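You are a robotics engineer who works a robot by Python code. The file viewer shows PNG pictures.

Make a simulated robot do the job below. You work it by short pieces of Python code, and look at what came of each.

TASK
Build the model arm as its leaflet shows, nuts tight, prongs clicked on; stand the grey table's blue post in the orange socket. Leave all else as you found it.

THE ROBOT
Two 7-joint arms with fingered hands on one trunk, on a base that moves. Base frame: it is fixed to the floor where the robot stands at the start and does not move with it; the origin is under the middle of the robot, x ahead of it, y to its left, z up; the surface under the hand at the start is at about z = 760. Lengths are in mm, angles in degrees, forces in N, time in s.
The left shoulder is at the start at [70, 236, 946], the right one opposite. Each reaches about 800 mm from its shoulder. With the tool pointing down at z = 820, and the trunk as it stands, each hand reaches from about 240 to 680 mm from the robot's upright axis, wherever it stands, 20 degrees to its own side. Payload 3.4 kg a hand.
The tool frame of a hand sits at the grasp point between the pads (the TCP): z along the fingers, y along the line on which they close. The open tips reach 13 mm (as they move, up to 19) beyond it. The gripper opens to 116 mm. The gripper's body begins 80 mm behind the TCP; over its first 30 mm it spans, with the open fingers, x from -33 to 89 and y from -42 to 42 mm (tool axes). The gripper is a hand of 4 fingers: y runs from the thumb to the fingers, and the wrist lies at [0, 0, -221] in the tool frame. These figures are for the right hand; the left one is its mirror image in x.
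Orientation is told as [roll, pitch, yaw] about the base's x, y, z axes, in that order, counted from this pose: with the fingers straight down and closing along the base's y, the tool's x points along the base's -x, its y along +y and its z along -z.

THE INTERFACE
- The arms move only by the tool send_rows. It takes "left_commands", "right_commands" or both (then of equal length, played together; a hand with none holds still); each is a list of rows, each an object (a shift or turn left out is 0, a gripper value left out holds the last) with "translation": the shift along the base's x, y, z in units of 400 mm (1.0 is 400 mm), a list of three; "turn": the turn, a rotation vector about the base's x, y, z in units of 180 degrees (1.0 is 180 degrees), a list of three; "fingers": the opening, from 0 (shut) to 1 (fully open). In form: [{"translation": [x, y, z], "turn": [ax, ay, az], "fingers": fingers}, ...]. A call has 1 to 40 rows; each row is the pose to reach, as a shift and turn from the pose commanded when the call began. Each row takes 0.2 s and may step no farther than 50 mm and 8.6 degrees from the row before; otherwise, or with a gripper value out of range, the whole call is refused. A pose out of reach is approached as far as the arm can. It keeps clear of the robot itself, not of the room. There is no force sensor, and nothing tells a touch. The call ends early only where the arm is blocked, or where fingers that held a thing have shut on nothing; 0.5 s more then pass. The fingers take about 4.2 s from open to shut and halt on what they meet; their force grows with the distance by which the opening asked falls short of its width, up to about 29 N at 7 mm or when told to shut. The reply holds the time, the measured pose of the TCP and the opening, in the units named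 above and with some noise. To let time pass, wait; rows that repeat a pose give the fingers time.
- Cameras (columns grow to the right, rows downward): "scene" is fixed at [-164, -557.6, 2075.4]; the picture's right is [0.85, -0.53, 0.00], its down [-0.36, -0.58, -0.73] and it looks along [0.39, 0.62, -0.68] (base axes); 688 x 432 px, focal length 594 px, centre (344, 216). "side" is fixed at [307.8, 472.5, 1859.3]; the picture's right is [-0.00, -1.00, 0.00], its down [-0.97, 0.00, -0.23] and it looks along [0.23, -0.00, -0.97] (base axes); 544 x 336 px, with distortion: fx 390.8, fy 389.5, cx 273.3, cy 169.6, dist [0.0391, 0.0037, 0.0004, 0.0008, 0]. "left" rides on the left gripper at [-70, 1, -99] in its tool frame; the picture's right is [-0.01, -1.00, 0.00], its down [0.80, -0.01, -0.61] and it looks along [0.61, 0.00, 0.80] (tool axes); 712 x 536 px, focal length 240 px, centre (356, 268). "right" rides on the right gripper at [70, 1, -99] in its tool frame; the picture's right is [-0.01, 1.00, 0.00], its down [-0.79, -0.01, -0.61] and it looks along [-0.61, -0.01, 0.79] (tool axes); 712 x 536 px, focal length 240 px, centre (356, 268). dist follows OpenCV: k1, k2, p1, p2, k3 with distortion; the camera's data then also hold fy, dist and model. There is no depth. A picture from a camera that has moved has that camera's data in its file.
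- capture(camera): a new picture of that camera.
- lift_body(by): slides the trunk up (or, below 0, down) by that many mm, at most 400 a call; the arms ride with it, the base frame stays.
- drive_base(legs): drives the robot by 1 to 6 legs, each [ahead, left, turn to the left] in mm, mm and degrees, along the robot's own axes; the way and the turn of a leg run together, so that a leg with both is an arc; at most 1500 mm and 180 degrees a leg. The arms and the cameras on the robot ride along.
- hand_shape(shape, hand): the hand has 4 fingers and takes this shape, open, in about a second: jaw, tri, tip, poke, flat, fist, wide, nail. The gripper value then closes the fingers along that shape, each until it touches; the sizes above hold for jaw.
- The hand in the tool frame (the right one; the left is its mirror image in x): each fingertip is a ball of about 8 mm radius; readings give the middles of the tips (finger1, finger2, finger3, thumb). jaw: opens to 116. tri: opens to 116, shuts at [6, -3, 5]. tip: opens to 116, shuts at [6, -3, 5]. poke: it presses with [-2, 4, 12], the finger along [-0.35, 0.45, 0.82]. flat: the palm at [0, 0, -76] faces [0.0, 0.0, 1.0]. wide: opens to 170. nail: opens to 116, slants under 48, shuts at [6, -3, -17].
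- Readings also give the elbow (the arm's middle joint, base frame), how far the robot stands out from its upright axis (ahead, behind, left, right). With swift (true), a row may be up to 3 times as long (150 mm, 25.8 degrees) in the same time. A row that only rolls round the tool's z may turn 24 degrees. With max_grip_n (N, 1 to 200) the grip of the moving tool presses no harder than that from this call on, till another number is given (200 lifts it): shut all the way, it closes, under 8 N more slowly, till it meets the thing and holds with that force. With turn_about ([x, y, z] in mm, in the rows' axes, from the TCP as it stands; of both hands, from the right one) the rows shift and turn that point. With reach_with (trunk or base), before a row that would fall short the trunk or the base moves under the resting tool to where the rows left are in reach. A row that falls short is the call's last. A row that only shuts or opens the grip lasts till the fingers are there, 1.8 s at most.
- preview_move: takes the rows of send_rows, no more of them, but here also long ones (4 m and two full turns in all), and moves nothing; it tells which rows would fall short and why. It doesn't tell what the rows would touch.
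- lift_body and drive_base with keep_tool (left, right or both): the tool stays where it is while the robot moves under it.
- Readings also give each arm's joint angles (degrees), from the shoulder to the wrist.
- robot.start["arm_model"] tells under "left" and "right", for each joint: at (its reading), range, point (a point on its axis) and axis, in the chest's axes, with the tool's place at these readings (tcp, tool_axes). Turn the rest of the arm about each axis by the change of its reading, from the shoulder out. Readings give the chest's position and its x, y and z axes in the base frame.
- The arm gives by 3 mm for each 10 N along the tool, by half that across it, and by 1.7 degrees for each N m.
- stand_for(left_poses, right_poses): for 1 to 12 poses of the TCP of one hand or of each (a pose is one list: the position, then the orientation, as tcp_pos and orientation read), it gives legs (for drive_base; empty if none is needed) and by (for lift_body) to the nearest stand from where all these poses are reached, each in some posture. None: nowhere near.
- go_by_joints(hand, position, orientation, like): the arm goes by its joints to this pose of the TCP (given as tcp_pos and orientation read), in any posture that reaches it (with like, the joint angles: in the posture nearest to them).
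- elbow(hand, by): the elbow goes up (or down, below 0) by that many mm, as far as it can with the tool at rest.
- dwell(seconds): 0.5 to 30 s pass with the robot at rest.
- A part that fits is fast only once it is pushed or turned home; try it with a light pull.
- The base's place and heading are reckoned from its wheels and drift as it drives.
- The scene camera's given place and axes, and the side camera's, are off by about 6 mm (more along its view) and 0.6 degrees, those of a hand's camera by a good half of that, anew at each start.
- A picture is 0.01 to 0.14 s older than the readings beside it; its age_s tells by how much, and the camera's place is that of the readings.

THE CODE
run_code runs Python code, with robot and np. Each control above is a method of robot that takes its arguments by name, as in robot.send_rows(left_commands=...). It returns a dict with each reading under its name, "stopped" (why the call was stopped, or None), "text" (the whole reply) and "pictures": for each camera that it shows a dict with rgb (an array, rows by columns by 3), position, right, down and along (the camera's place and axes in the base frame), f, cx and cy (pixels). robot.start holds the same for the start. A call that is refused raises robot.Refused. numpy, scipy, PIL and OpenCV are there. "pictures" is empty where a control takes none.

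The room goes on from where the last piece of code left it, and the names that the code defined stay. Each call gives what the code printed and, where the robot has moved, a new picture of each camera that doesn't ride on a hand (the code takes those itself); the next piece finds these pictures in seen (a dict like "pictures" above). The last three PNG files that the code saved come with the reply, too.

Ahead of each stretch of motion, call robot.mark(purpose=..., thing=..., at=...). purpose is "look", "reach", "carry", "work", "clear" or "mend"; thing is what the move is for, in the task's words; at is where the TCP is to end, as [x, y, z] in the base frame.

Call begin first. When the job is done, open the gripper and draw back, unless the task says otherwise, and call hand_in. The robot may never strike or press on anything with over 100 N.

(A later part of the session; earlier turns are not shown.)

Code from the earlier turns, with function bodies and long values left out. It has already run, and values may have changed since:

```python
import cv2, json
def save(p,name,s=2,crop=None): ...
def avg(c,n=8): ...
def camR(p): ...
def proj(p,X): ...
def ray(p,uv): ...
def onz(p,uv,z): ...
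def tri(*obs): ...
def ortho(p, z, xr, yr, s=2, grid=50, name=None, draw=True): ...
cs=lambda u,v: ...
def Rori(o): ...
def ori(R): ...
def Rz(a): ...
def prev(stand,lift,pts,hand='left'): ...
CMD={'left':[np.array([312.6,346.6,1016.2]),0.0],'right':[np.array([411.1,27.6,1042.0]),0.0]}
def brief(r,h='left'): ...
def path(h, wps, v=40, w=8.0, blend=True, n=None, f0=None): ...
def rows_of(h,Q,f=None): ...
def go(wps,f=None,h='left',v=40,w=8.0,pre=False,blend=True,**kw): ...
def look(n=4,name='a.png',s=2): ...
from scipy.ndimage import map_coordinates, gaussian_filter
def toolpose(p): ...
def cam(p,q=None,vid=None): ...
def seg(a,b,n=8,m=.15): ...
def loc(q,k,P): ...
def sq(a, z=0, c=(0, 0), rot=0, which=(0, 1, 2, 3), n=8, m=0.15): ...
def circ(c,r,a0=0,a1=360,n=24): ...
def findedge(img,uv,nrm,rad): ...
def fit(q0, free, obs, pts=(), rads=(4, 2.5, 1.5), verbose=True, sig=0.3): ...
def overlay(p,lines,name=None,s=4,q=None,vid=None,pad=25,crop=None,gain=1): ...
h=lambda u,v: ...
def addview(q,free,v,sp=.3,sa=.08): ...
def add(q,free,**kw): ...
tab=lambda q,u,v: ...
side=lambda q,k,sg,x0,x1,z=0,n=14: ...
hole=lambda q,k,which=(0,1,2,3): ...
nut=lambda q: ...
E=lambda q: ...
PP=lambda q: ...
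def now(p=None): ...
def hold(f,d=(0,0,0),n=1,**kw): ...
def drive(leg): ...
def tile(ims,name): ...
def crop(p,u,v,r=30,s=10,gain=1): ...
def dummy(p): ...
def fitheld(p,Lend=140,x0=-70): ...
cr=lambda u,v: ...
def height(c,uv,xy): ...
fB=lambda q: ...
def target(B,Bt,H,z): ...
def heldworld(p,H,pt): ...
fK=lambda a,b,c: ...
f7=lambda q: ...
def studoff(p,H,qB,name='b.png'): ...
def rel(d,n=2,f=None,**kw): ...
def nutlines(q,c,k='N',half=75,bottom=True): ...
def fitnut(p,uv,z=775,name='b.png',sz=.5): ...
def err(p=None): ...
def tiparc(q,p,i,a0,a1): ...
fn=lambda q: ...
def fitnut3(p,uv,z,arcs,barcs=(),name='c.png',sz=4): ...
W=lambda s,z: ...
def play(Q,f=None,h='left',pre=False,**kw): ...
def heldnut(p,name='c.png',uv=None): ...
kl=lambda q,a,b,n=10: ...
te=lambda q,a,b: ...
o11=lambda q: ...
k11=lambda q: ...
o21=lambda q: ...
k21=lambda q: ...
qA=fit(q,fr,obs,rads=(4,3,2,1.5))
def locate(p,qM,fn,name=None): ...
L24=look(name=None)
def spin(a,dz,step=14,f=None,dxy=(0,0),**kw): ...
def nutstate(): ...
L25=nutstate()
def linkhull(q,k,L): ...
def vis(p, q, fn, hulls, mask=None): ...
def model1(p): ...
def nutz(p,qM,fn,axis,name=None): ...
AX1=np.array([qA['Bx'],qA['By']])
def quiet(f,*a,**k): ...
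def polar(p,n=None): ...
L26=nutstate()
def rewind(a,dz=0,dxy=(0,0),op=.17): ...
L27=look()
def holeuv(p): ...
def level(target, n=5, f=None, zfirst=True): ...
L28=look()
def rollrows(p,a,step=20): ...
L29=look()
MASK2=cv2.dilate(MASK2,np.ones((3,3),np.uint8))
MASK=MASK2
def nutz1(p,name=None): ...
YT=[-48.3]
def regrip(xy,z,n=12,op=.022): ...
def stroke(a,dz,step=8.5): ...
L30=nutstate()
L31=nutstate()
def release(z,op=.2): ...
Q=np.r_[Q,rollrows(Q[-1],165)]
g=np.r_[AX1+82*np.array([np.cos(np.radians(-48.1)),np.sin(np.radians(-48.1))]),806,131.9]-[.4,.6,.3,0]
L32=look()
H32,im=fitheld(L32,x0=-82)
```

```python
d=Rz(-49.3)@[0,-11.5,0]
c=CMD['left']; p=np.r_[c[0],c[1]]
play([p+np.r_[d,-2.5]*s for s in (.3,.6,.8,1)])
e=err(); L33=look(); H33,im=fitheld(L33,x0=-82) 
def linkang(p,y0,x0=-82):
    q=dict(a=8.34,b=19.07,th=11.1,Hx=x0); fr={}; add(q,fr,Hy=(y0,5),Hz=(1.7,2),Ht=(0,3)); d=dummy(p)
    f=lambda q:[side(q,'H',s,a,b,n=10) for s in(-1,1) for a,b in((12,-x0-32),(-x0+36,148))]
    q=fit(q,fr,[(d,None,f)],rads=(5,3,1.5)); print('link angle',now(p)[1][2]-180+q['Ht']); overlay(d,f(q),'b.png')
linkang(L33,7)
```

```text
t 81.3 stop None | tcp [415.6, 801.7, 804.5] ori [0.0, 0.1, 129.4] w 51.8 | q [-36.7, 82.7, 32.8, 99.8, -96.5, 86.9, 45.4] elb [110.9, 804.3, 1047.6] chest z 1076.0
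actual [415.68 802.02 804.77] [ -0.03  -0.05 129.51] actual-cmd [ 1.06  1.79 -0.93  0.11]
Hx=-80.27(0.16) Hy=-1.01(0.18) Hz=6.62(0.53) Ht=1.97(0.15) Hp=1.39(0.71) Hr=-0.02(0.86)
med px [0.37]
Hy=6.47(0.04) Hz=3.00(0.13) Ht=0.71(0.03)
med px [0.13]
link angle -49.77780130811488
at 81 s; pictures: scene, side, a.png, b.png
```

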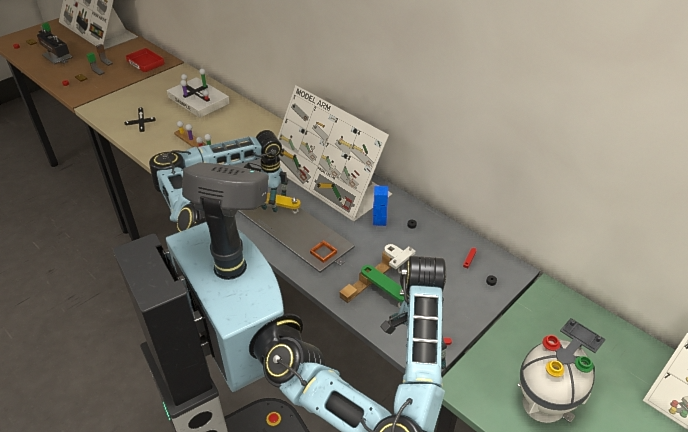

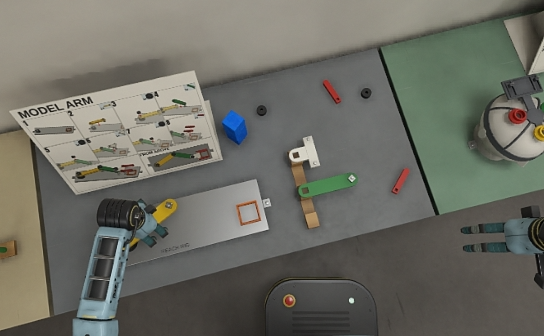

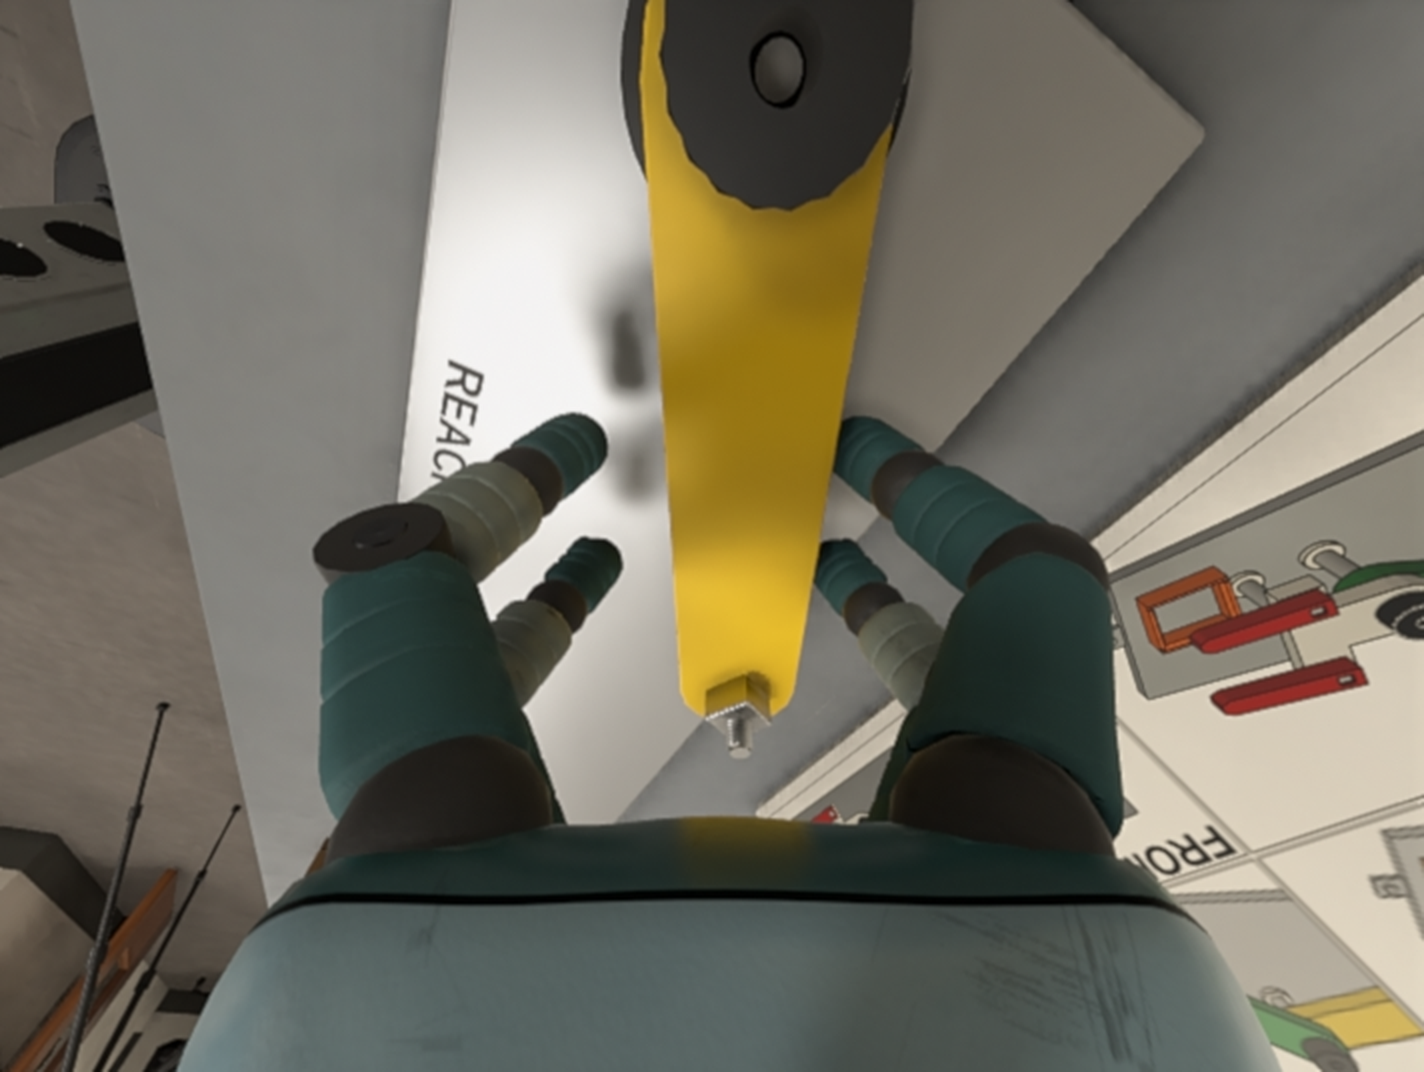

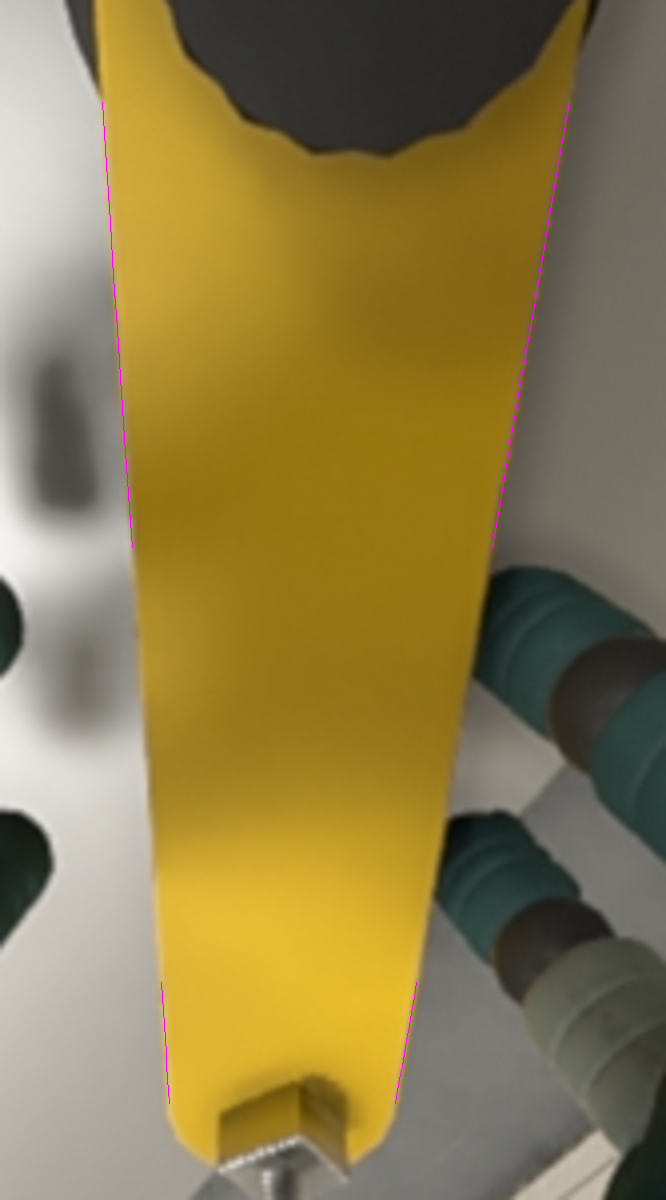

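```python
c=CMD['left']; p=np.r_[c[0],c[1]]; u=np.r_[Rz(-50)@[0,-1,0],0]
Q1=[p+1.4*u,p+1.5*u,p-3*u+[0,0,3,0]]
CMD['left']=[Q1[-1][:3],Q1[-1][3]]; Q2=path('left',[p-5*u+[0,0,35,0],(368.5,868.7,840,180)],v=25,w=8.4); CMD['left']=c
Q=np.r_[Q1,Q2,rollrows(Q2[-1],82)]
play(Q,f=[None]*6+[.22]*(len(Q)-6))
robot.mark(purpose='work',thing='first nut',at=[369,869.4,821])
e=err(); L34=look(); YT=[-50.5]
def holeuv(p,z=None):
    uv=None if z is None else proj(cam(dummy(p)),[0,0,z-toolpose(p)[0][2]])
    if z is not None:
        g=gaussian_filter(p['rgb'].astype(float).sum(2),3); u0,v0=int(uv[0]),int(uv[1]); sub=g[v0-10:v0+10,u0-10:u0+10]; i,j=np.unravel_index(sub.argmin(),sub.shape)
        n=quiet(fitnut,p,(u0-10+j+.5,v0-10+i+.5),z=z,name=None,sz=2); return proj(cam(p),[n['Nx'],n['Ny'],n['Nz']])
    n=quiet(heldnut,p,None); return proj(cam(dummy(p)),[n['Nx'],n['Ny'],n['Nz']])
def nutz1(p,name=None,z=None):
    q={k:v for k,v in qA.items() if k[0]!='v'}; fr={}; addview(q,fr,'vv',1,.08); add(q,fr,Yt=(YT[0],3),Yx=(qA['Bx'],.5),Yy=(qA['By'],.5))
    fn=model1(p); q=fit(q,fr,[(p,'vv',fn)],rads=(5,3,2,1.5),verbose=False)
    if name: overlay(p,fn(q),name,q=q,vid='vv')
    t=toolpose(p)[0]+[q['vvx'],q['vvy'],q['vvz']]; c=cam(p,q,'vv'); uv=holeuv(p,z); z=height(c,uv,AX1)
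    print('tcp seen',t.round(2),'cmd',p['cmd'][0].round(2),'nut top',round(z,2),'side offset',(onz(c,uv,z)[:2]-AX1).round(2),'link',np.round([q[k] for k in ('Yx','Yy','Yt')],2)); return t,z,q
t,z,_=nutz1(L34,z=824.7)
if np.linalg.norm(t[:2]-AX1)<2:
    regrip([368.5,868.7],822.8)
    L35=nutstate(); nutz1(L35)
    stroke(-326,-1.5)
    L36=nutstate(); nutz1(L36)
```

```text
t 85.3 stop None | tcp [369.6, 869.4, 840.2] ori [-0.3, -0.1, -98.3] w 26.6 | q [-31.0, 69.5, 45.1, 95.5, -106.7, 103.5, 162.6] elb [79.7, 796.9, 998.3] chest z 1075.6
actual [369.91 869.28 840.58] [ -0.22  -0.03 261.75] actual-cmd [ 1.41  0.58  0.58 -0.25]
tcp seen [369.94 868.67 839.85] cmd [368.5 868.7 840. ] nut top 825.22 side offset [ 0.27 -0.03] link [368.74 869.17 -50.67]
t 87.1 stop None | tcp [369.4, 871.1, 822.0] ori [-0.2, -0.2, -98.4] w 10.1 | q [-31.4, 68.7, 43.1, 95.0, -107.5, 101.0, 162.0] elb [77.5, 792.1, 995.8] chest z 1075.6
actual [369.22 870.88 822.45] [ -0.21  -0.08 261.65] actual-cmd [ 0.72  2.18 -0.35 -0.35]
Nx=-0.92(0.29) Ny=0.62(0.04) Nz=2.78(0.39) Nr=14.50(0.03) nr=4.19(0.03) Np=0.40(0.51) Nq=0.10(0.72)
med px [0.12]
nut top 825.24 tips [[-19.2, 9.1, 3.7], [18.6, 6.8, 2.2], [18.9, -6.8, 2.5], [-18.9, -11.0, 2.7]]
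tcp seen [370.11 869.89 822.74] cmd [368.5 868.7 822.8] nut top 825.13 side offset [ 0.27 -0.03] link [368.78 869.2  -50.67]
t 95.6 stop None | tcp [369.6, 870.5, 821.3] ori [-0.1, 0.1, -64.0] w 6.5 | q [-47.3, 73.3, 52.2, 95.1, -101.0, 94.6, -162.0] elb [72.0, 796.6, 1023.5] chest z 1076.4
actual [368.85 870.   821.77] [ -0.23   0.02 -64.01] actual-cmd [ 0.35  1.3   0.47 -0.01]
Nx=-0.74(0.32) Ny=0.14(0.05) Nz=2.88(0.43) Nr=14.50(0.03) nr=4.18(0.03) Np=-0.05(0.56) Nq=0.21(0.80)
med px [0.14]
nut top 824.64 tips [[-19.0, 8.3, 3.7], [18.4, 6.0, 2.3], [18.3, -7.3, 3.0], [-19.4, -9.0, 2.6]]
tcp seen [369.4  870.02 821.52] cmd [368.5 868.7 821.3] nut top 823.84 side offset [0.33 0.17] link [368.89 869.29 -50.8 ]
at 96 s; pictures: scene, side, a.png, c.png
```

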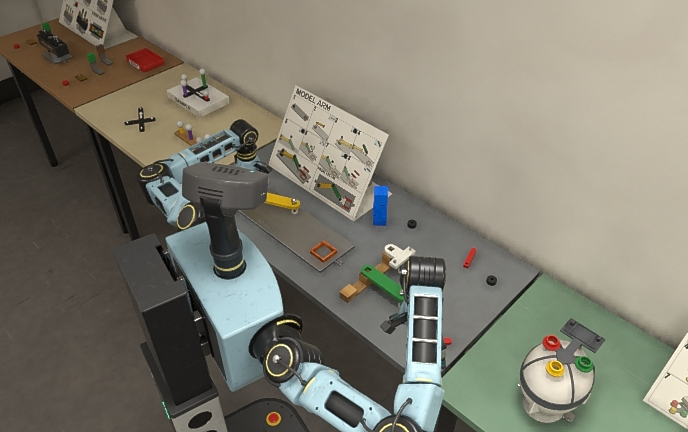

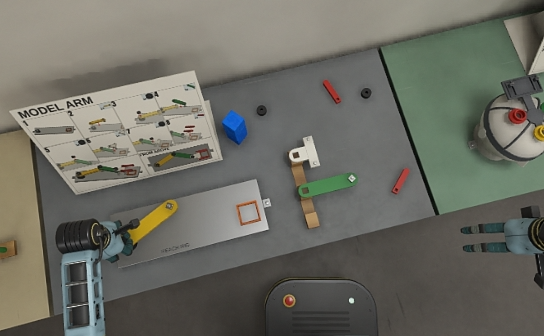

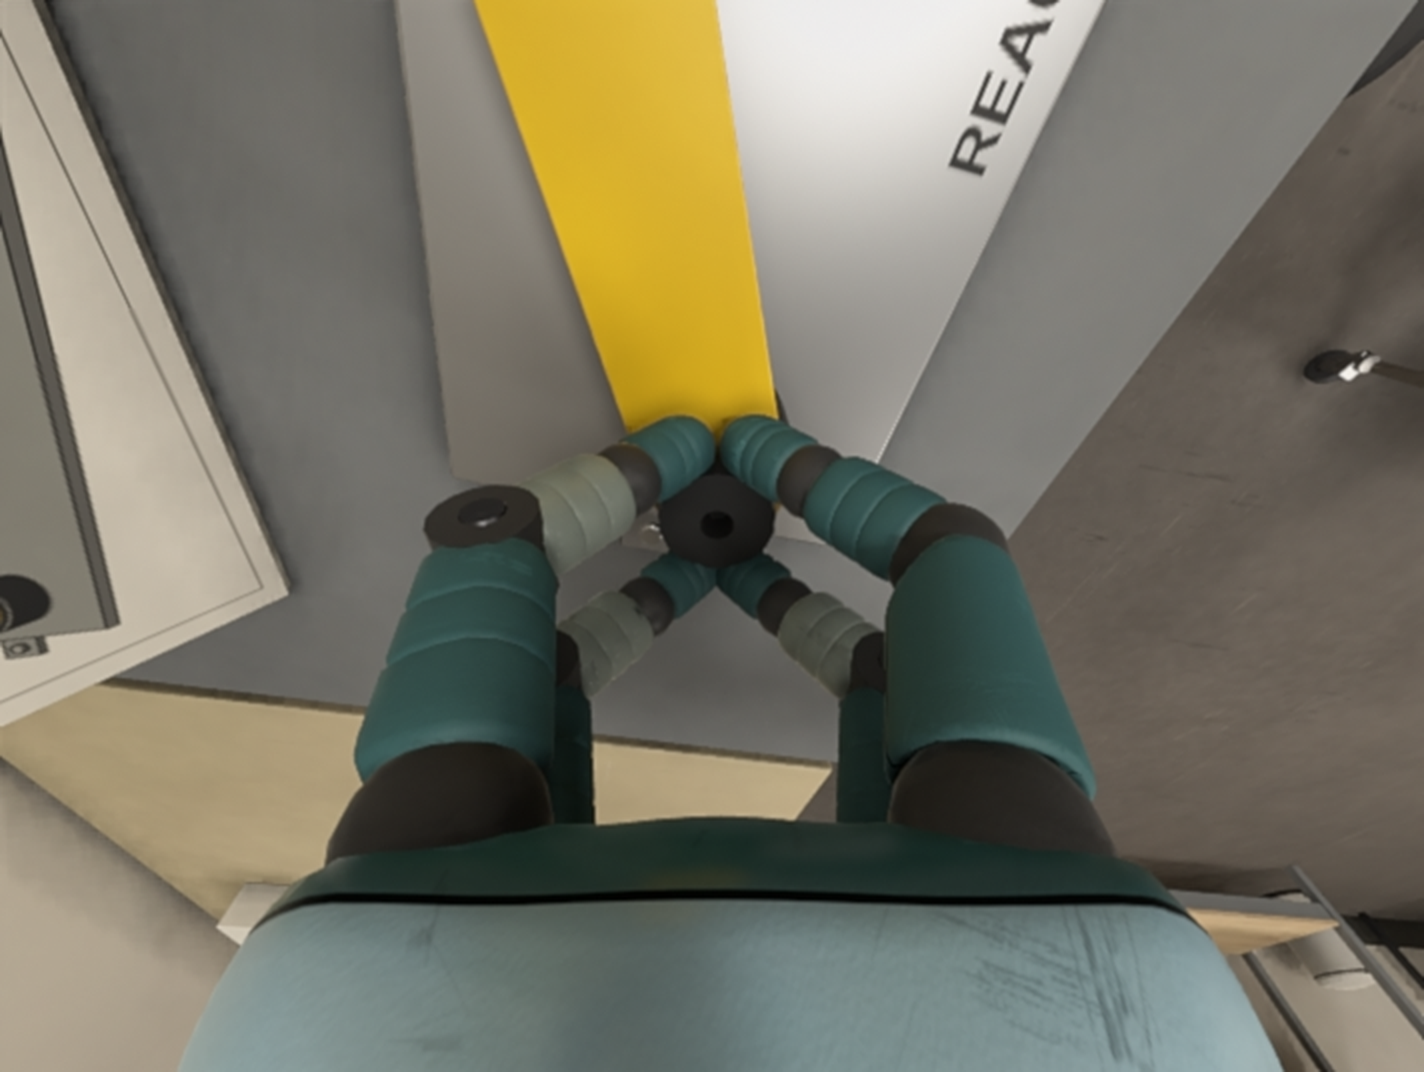

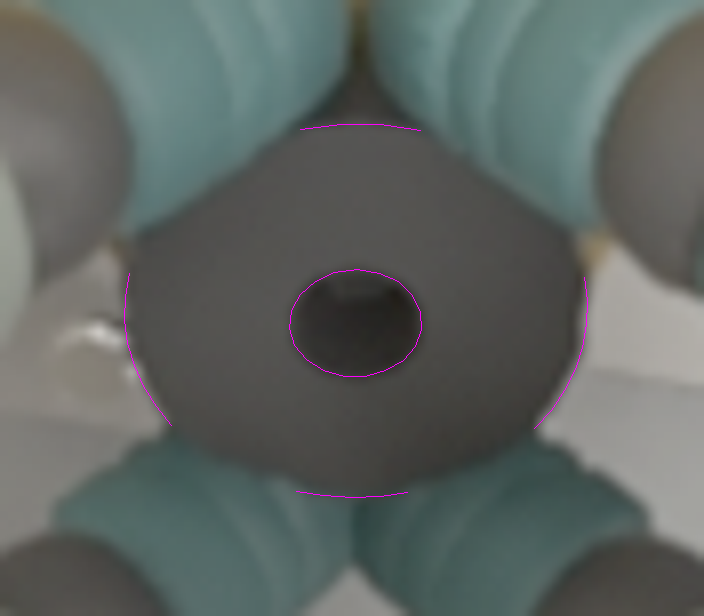

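```python
def rewind(a,up=6.5,op=.19):
    c=CMD['left']; p=np.r_[c[0],c[1]]
    Q=[p+[0,0,z,0] for z in (1.0,2.2,3.5,5,up)]; Q=np.r_[Q,rollrows(Q[-1],a,22)]
    return play(Q,f=op)
def roll(a,step=16,**kw):
    c=CMD['left']; return play(rollrows(np.r_[c[0],c[1]],a,step),**kw)
r=rewind(326)
L37=look(name=None); t,z,_=nutz1(L37,z=824); print(r['left_fingertips'])
if not r['stopped'] and np.linalg.norm(t[:2]-AX1)<2:
    regrip([368.3,868.4],822.3)
    L38=nutstate(); nutz1(L38)
    roll(-326)
    L39=nutstate(); nutz1(L39)
tile([crop(p,357,245,45,6,1.8) for p in (L29,L37,L39)],'b.png')
```

```text
t 100.6 stop None | tcp [368.8, 869.7, 826.5] ori [0.3, -0.1, -98.1] w 22.0 | q [-30.4, 67.9, 43.7, 95.4, -108.0, 102.2, 162.1] elb [77.8, 793.1, 993.2] chest z 1075.7
tcp seen [369.15 869.78 827.52] cmd [368.5 868.7 827.8] nut top 824.15 side offset [ 0.32 -0.04] link [368.8  869.21 -50.69]
[[-19.3, 19.5, 4.5], [18.7, 19.2, 5.1], [19.6, -19.0, 4.8], [-19.5, -19.1, 5.6]]
t 102.3 stop None | tcp [369.0, 869.1, 820.7] ori [0.2, -0.1, -98.3] w 7.9 | q [-30.5, 67.7, 43.1, 95.4, -108.3, 101.4, 161.9] elb [76.9, 791.9, 992.2] chest z 1075.7
actual [369.5  869.03 821.72] [  0.21  -0.21 261.83] actual-cmd [ 1.2   0.63 -0.58 -0.17]
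Nx=-0.36(0.29) Ny=-0.11(0.05) Nz=2.52(0.39) Nr=14.50(0.03) nr=4.17(0.03) Np=0.37(0.51) Nq=0.24(0.74)
med px [0.12]
nut top 824.24 tips [[-19.0, 9.4, 3.2], [18.9, 7.9, 3.5], [18.9, -8.4, 3.3], [-18.6, -8.7, 3.1]]
tcp seen [369.36 869.59 821.67] cmd [368.3 868.4 822.3] nut top 824.01 side offset [ 0.29 -0.04] link [368.8  869.21 -50.71]
t 107.8 stop None | tcp [369.2, 869.2, 820.2] ori [0.0, 0.1, -64.0] w 5.3 | q [-48.9, 73.4, 53.5, 95.6, -100.7, 94.4, -161.6] elb [69.1, 800.0, 1025.4] chest z 1074.5
actual [369.19 869.22 821.13] [ -0.11   0.2  -63.97] actual-cmd [ 0.89  0.82 -1.17  0.03]
Nx=-0.05(0.32) Ny=0.29(0.05) Nz=1.60(0.43) Nr=14.50(0.03) nr=4.20(0.03) Np=0.35(0.63) Nq=0.09(0.85)
med px [0.19]
nut top 822.73 tips [[-19.2, 8.1, 4.0], [18.9, 6.4, 2.6], [19.5, -5.9, 3.9], [-19.8, -6.7, 3.7]]
tcp seen [369.69 869.69 821.24] cmd [368.3 868.4 822.3] nut top 822.64 side offset [0.3  0.16] link [368.83 869.24 -50.66]
at 108 s; pictures: scene, side, a.png, c.png, b.png
```

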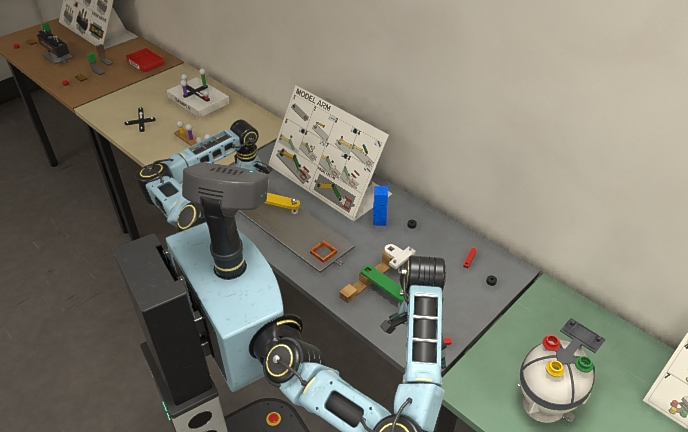

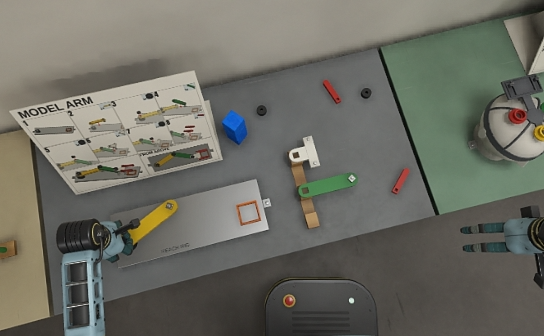

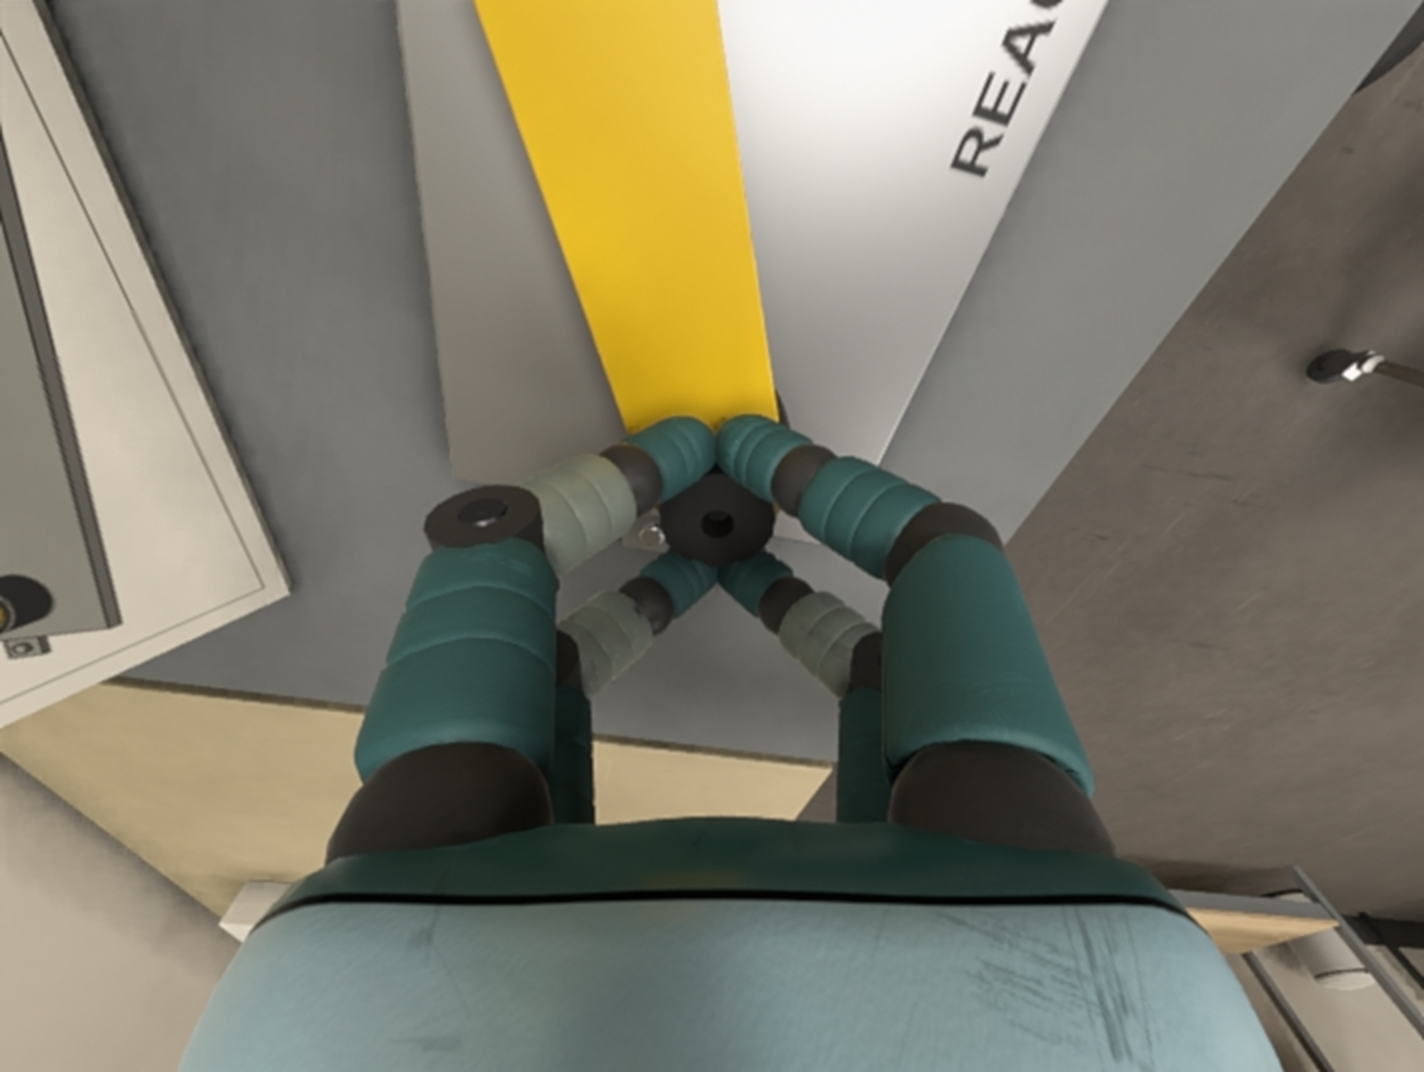

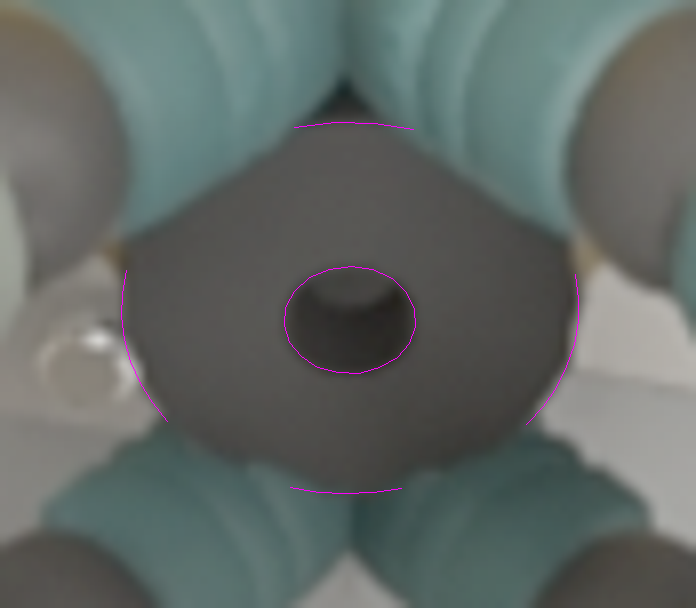

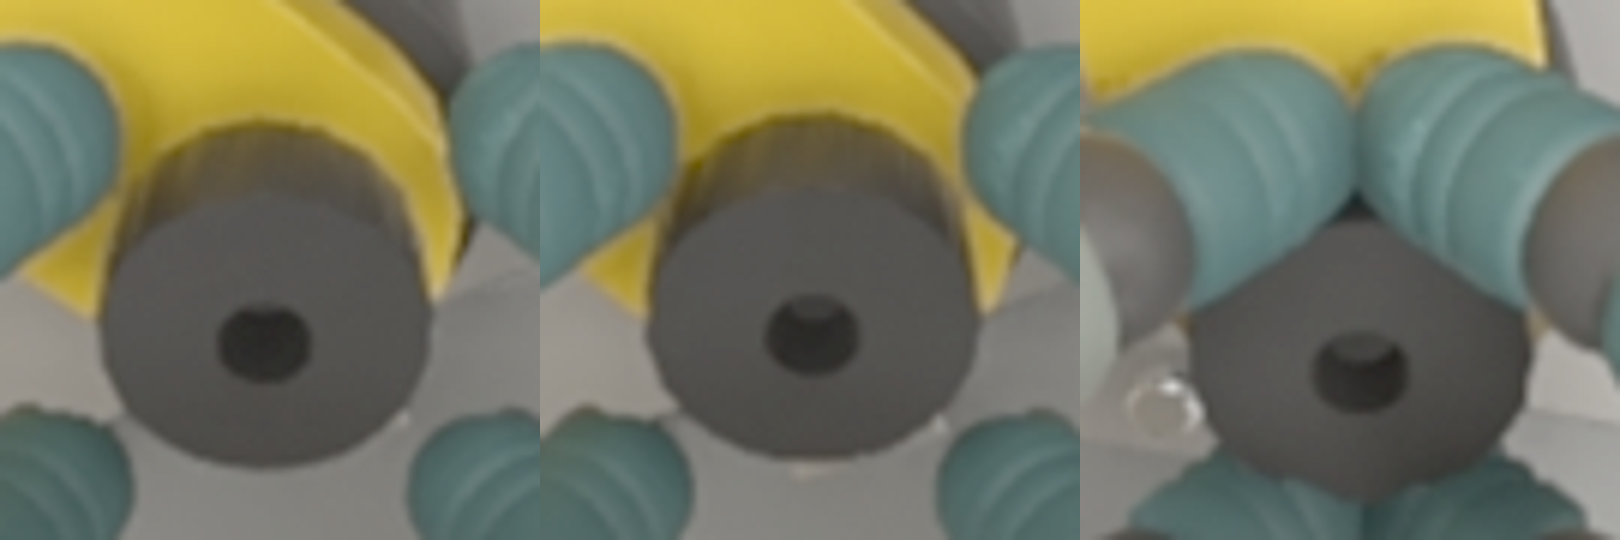

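```python
r=rewind(326)
L40=look(name=None); t,z,_=nutz1(L40,z=823); print(r['left_fingertips'])
if not r['stopped'] and np.linalg.norm(t[:2]-AX1)<2:
    regrip([368.2,868.4],822.0)
    L41=nutstate(); nutz1(L41)
    roll(-150,14)
    L42=nutstate(); nutz1(L42)
tile([crop(p,357,245,45,6,1.8) for p in (L40,L41,L42)],'b.png')
```

```text
t 113.4 stop None | tcp [369.7, 870.8, 827.2] ori [0.1, -0.1, -98.4] w 22.2 | q [-32.3, 68.9, 44.6, 95.3, -106.9, 101.4, 162.3] elb [78.9, 797.9, 999.0] chest z 1077.1
tcp seen [369.38 869.77 828.36] cmd [368.3 868.4 828.8] nut top 822.86 side offset [ 0.25 -0.03] link [368.73 869.16 -50.66]
[[-17.9, 19.3, 4.1], [19.2, 19.0, 5.0], [19.1, -18.5, 3.8], [-17.3, -17.9, 4.2]]
t 115.0 stop None | tcp [369.8, 870.1, 821.3] ori [0.1, -0.1, -98.3] w 12.3 | q [-32.5, 68.6, 43.9, 95.3, -107.2, 100.5, 162.3] elb [74.4, 794.4, 995.0] chest z 1077.1
actual [370.13 869.82 822.21] [  0.08  -0.23 261.69] actual-cmd [ 1.93  1.42  0.21 -0.31]
Nx=-0.19(0.30) Ny=0.03(0.05) Nz=1.33(0.41) Nr=14.50(0.03) nr=4.19(0.03) Np=-0.24(0.55) Nq=-0.64(0.73)
med px [0.16]
nut top 823.54 tips [[-18.9, 8.5, 3.1], [19.0, 8.2, 2.1], [19.7, -9.3, 2.1], [-18.7, -9.7, 4.0]]
tcp seen [369.58 869.45 821.71] cmd [368.2 868.4 822. ] nut top 822.93 side offset [ 0.38 -0.05] link [368.82 869.23 -50.7 ]
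t 118.1 stop None | tcp [369.2, 868.6, 821.9] ori [0.1, -0.3, 111.8] w 11.5 | q [-41.1, 71.4, 48.4, 95.7, -103.7, 97.1, 13.7] elb [71.1, 797.1, 1012.9] chest z 1076.7
actual [369.93 868.46 821.61] [ -0.    -0.31 111.96] actual-cmd [ 1.73  0.06 -0.39 -0.04]
Nx=-0.61(0.34) Ny=0.23(0.06) Nz=2.05(0.45) Nr=14.50(0.03) nr=4.18(0.03) Np=2.05(0.71) Nq=-1.68(0.77)
med px [0.13]
nut top 823.66 tips [[-19.0, 8.1, 1.8], [19.4, 6.9, 2.1], [19.4, -7.9, 2.3], [-18.9, -8.2, 1.8]]
tcp seen [368.45 868.85 821.3 ] cmd [368.2 868.4 822. ] nut top 822.82 side offset [-0.25 -0.11] link [368.98 869.36 -50.5 ]
at 118 s; pictures: scene, side, a.png, c.png, b.png
```

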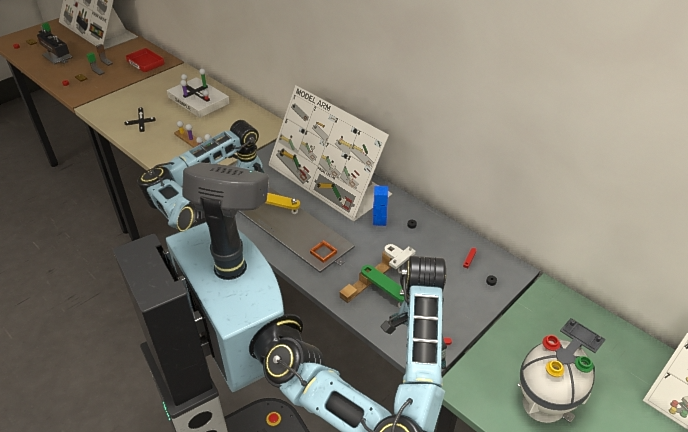

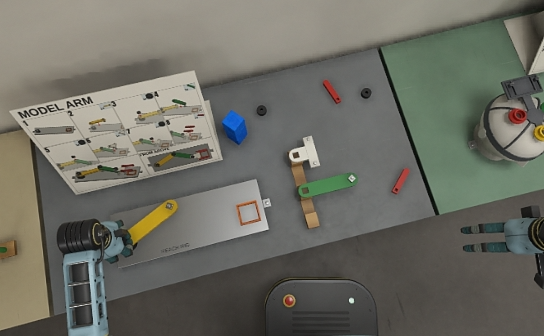

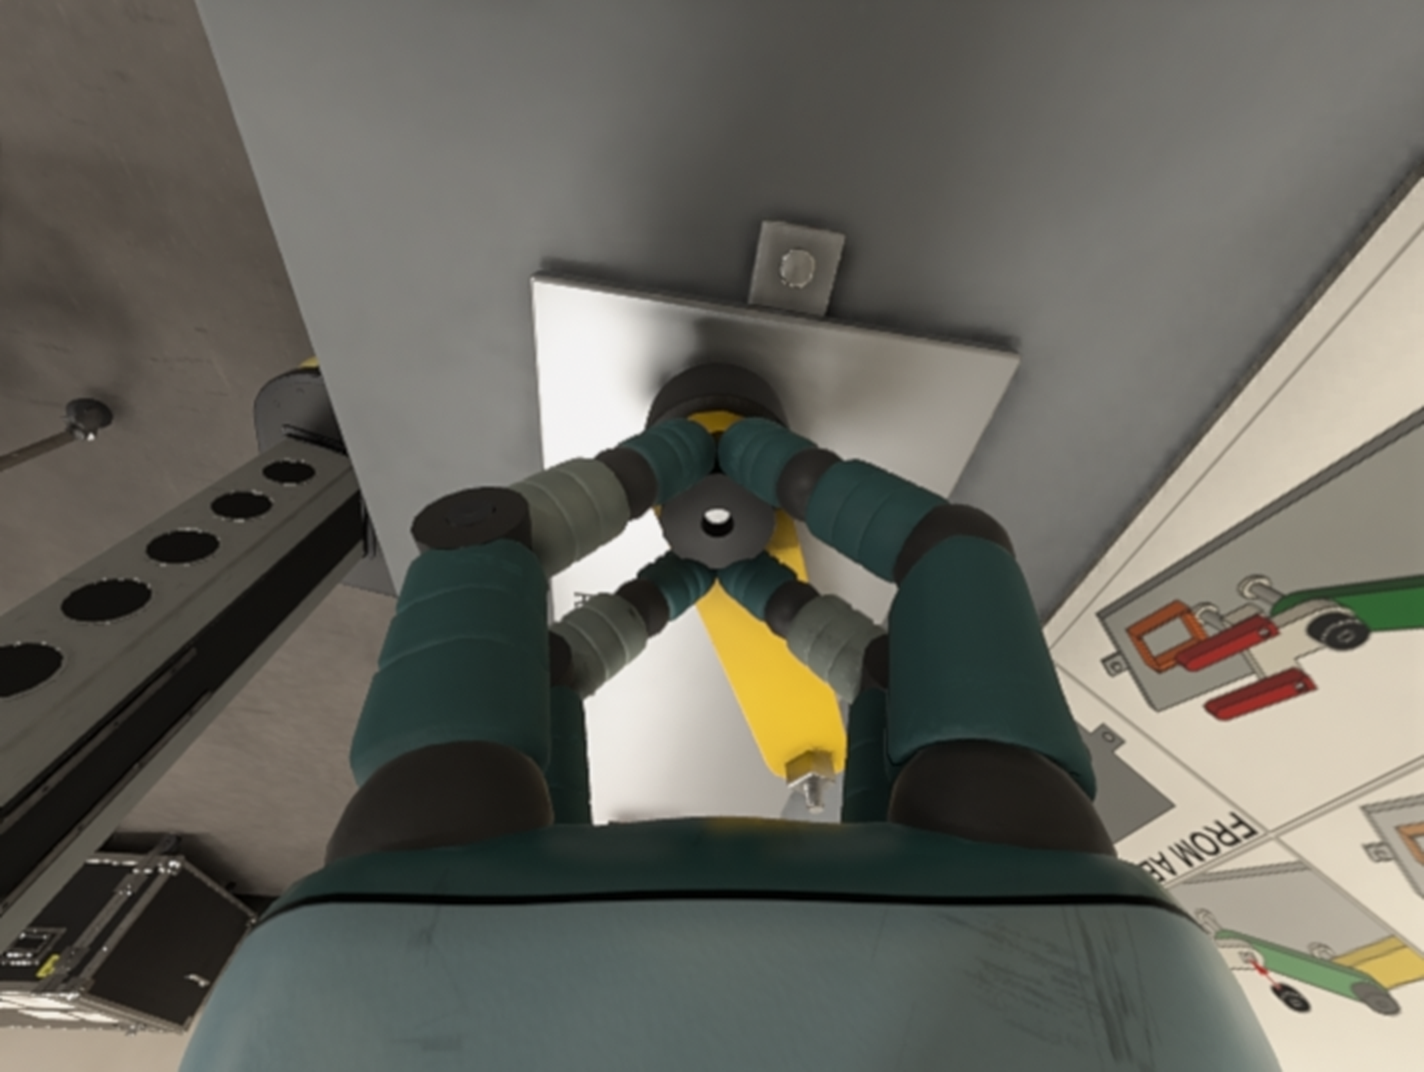

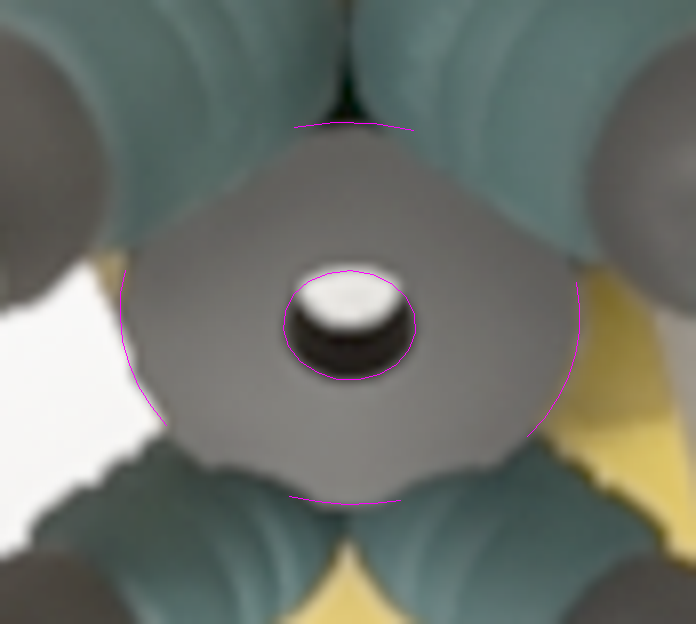

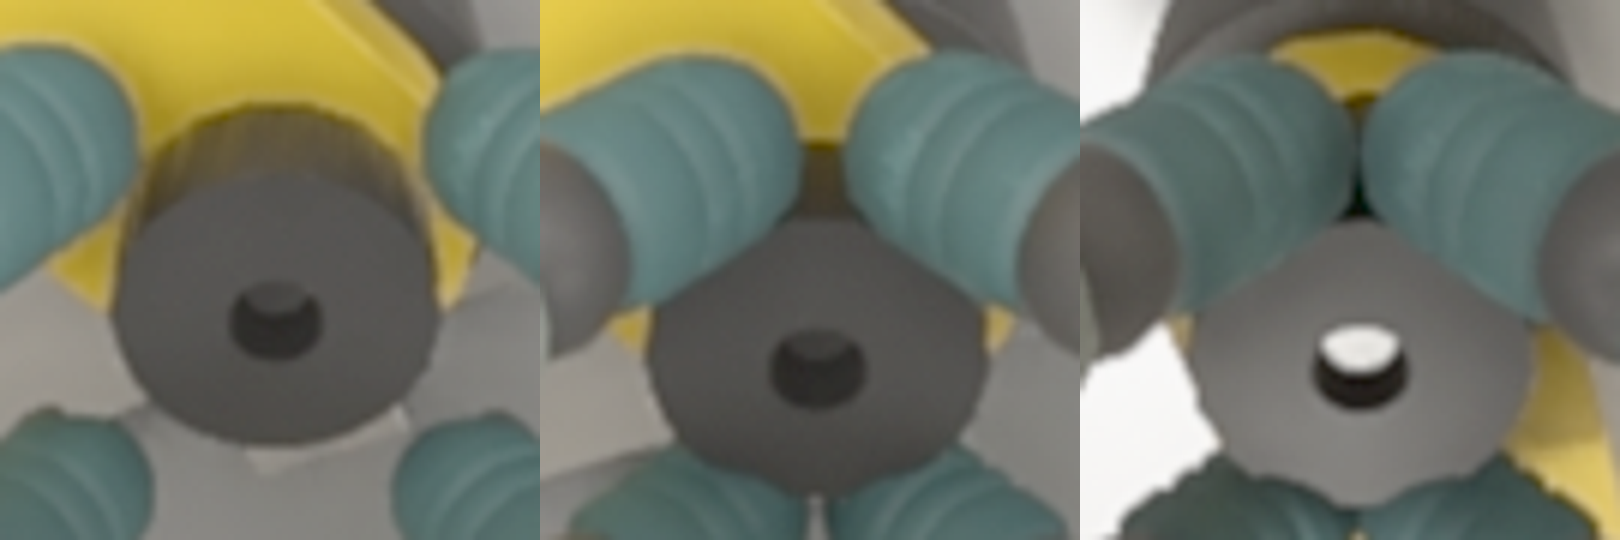

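```python
def depth(p,z=None):
    uv=holeuv(p,z); d=cam(dummy(p)); t,R=toolpose(p)
    zz=(z-t[2]) if z is not None else quiet(heldnut,p,None)['Nz']
    P=onz(d,uv,zz); xs=np.arange(-4.5,7,.02); g=p['rgb'].astype(float).mean(2); prof=0
    for y in (-.5,0,.5):
        u=proj(d,P+np.outer(xs,[1,0,0])+[0,y,0])-.5; prof=prof+map_coordinates(g,[u[:,1],u[:,0]],order=3,prefilter=False)
    gr=np.gradient(prof); i1=np.argmax(np.where(xs>2.5,gr,-1e9)); i0=np.argmin(np.where((xs>-3.3)&(xs<xs[i1]),gr,1e9))
    far=xs[i1]-4.17+3.07; zs=height(d,proj(d,P+[xs[i0],0,0]),P+[far,0,0]); return round(zz-zs,2)
print([depth(p) for p in (L36,L38,L39,L41,L42)],depth(L37,824.1),depth(L40,822.9))
roll(-176,12)
L43=nutstate(); nutz1(L43); print(depth(L43))
tile([crop(p,357,245,45,6,1.8) for p in (L36,L39,L43)],'b.png')
```

```text
[np.float64(7.35), np.float64(7.44), np.float64(6.23), np.float64(5.89), np.float64(4.68)] 7.49 6.07
t 122.1 stop None | tcp [370.3, 870.5, 821.4] ori [0.0, 0.0, -63.9] w 7.2 | q [-46.6, 73.0, 51.8, 95.3, -101.4, 94.7, -161.8] elb [73.0, 798.6, 1024.0] chest z 1076.9
actual [369.88 870.52 820.94] [  0.03  -0.02 -63.86] actual-cmd [ 1.68  2.12 -1.06  0.14]
Nx=-1.14(0.33) Ny=0.94(0.05) Nz=2.32(0.44) Nr=14.50(0.03) nr=4.19(0.04) Np=-2.17(0.81) Nq=0.33(0.75)
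med px [0.27]
nut top 823.26 tips [[-18.8, 8.3, 3.0], [19.7, 1.9, 0.6], [19.2, -5.7, 1.7], [-20.2, -5.2, 1.0]]
tcp seen [369.92 870.79 820.36] cmd [368.2 868.4 822. ] nut top 822.21 side offset [0.32 0.18] link [368.92 869.31 -50.89]
4.68
at 122 s; pictures: scene, side, a.png, c.png, b.png
```

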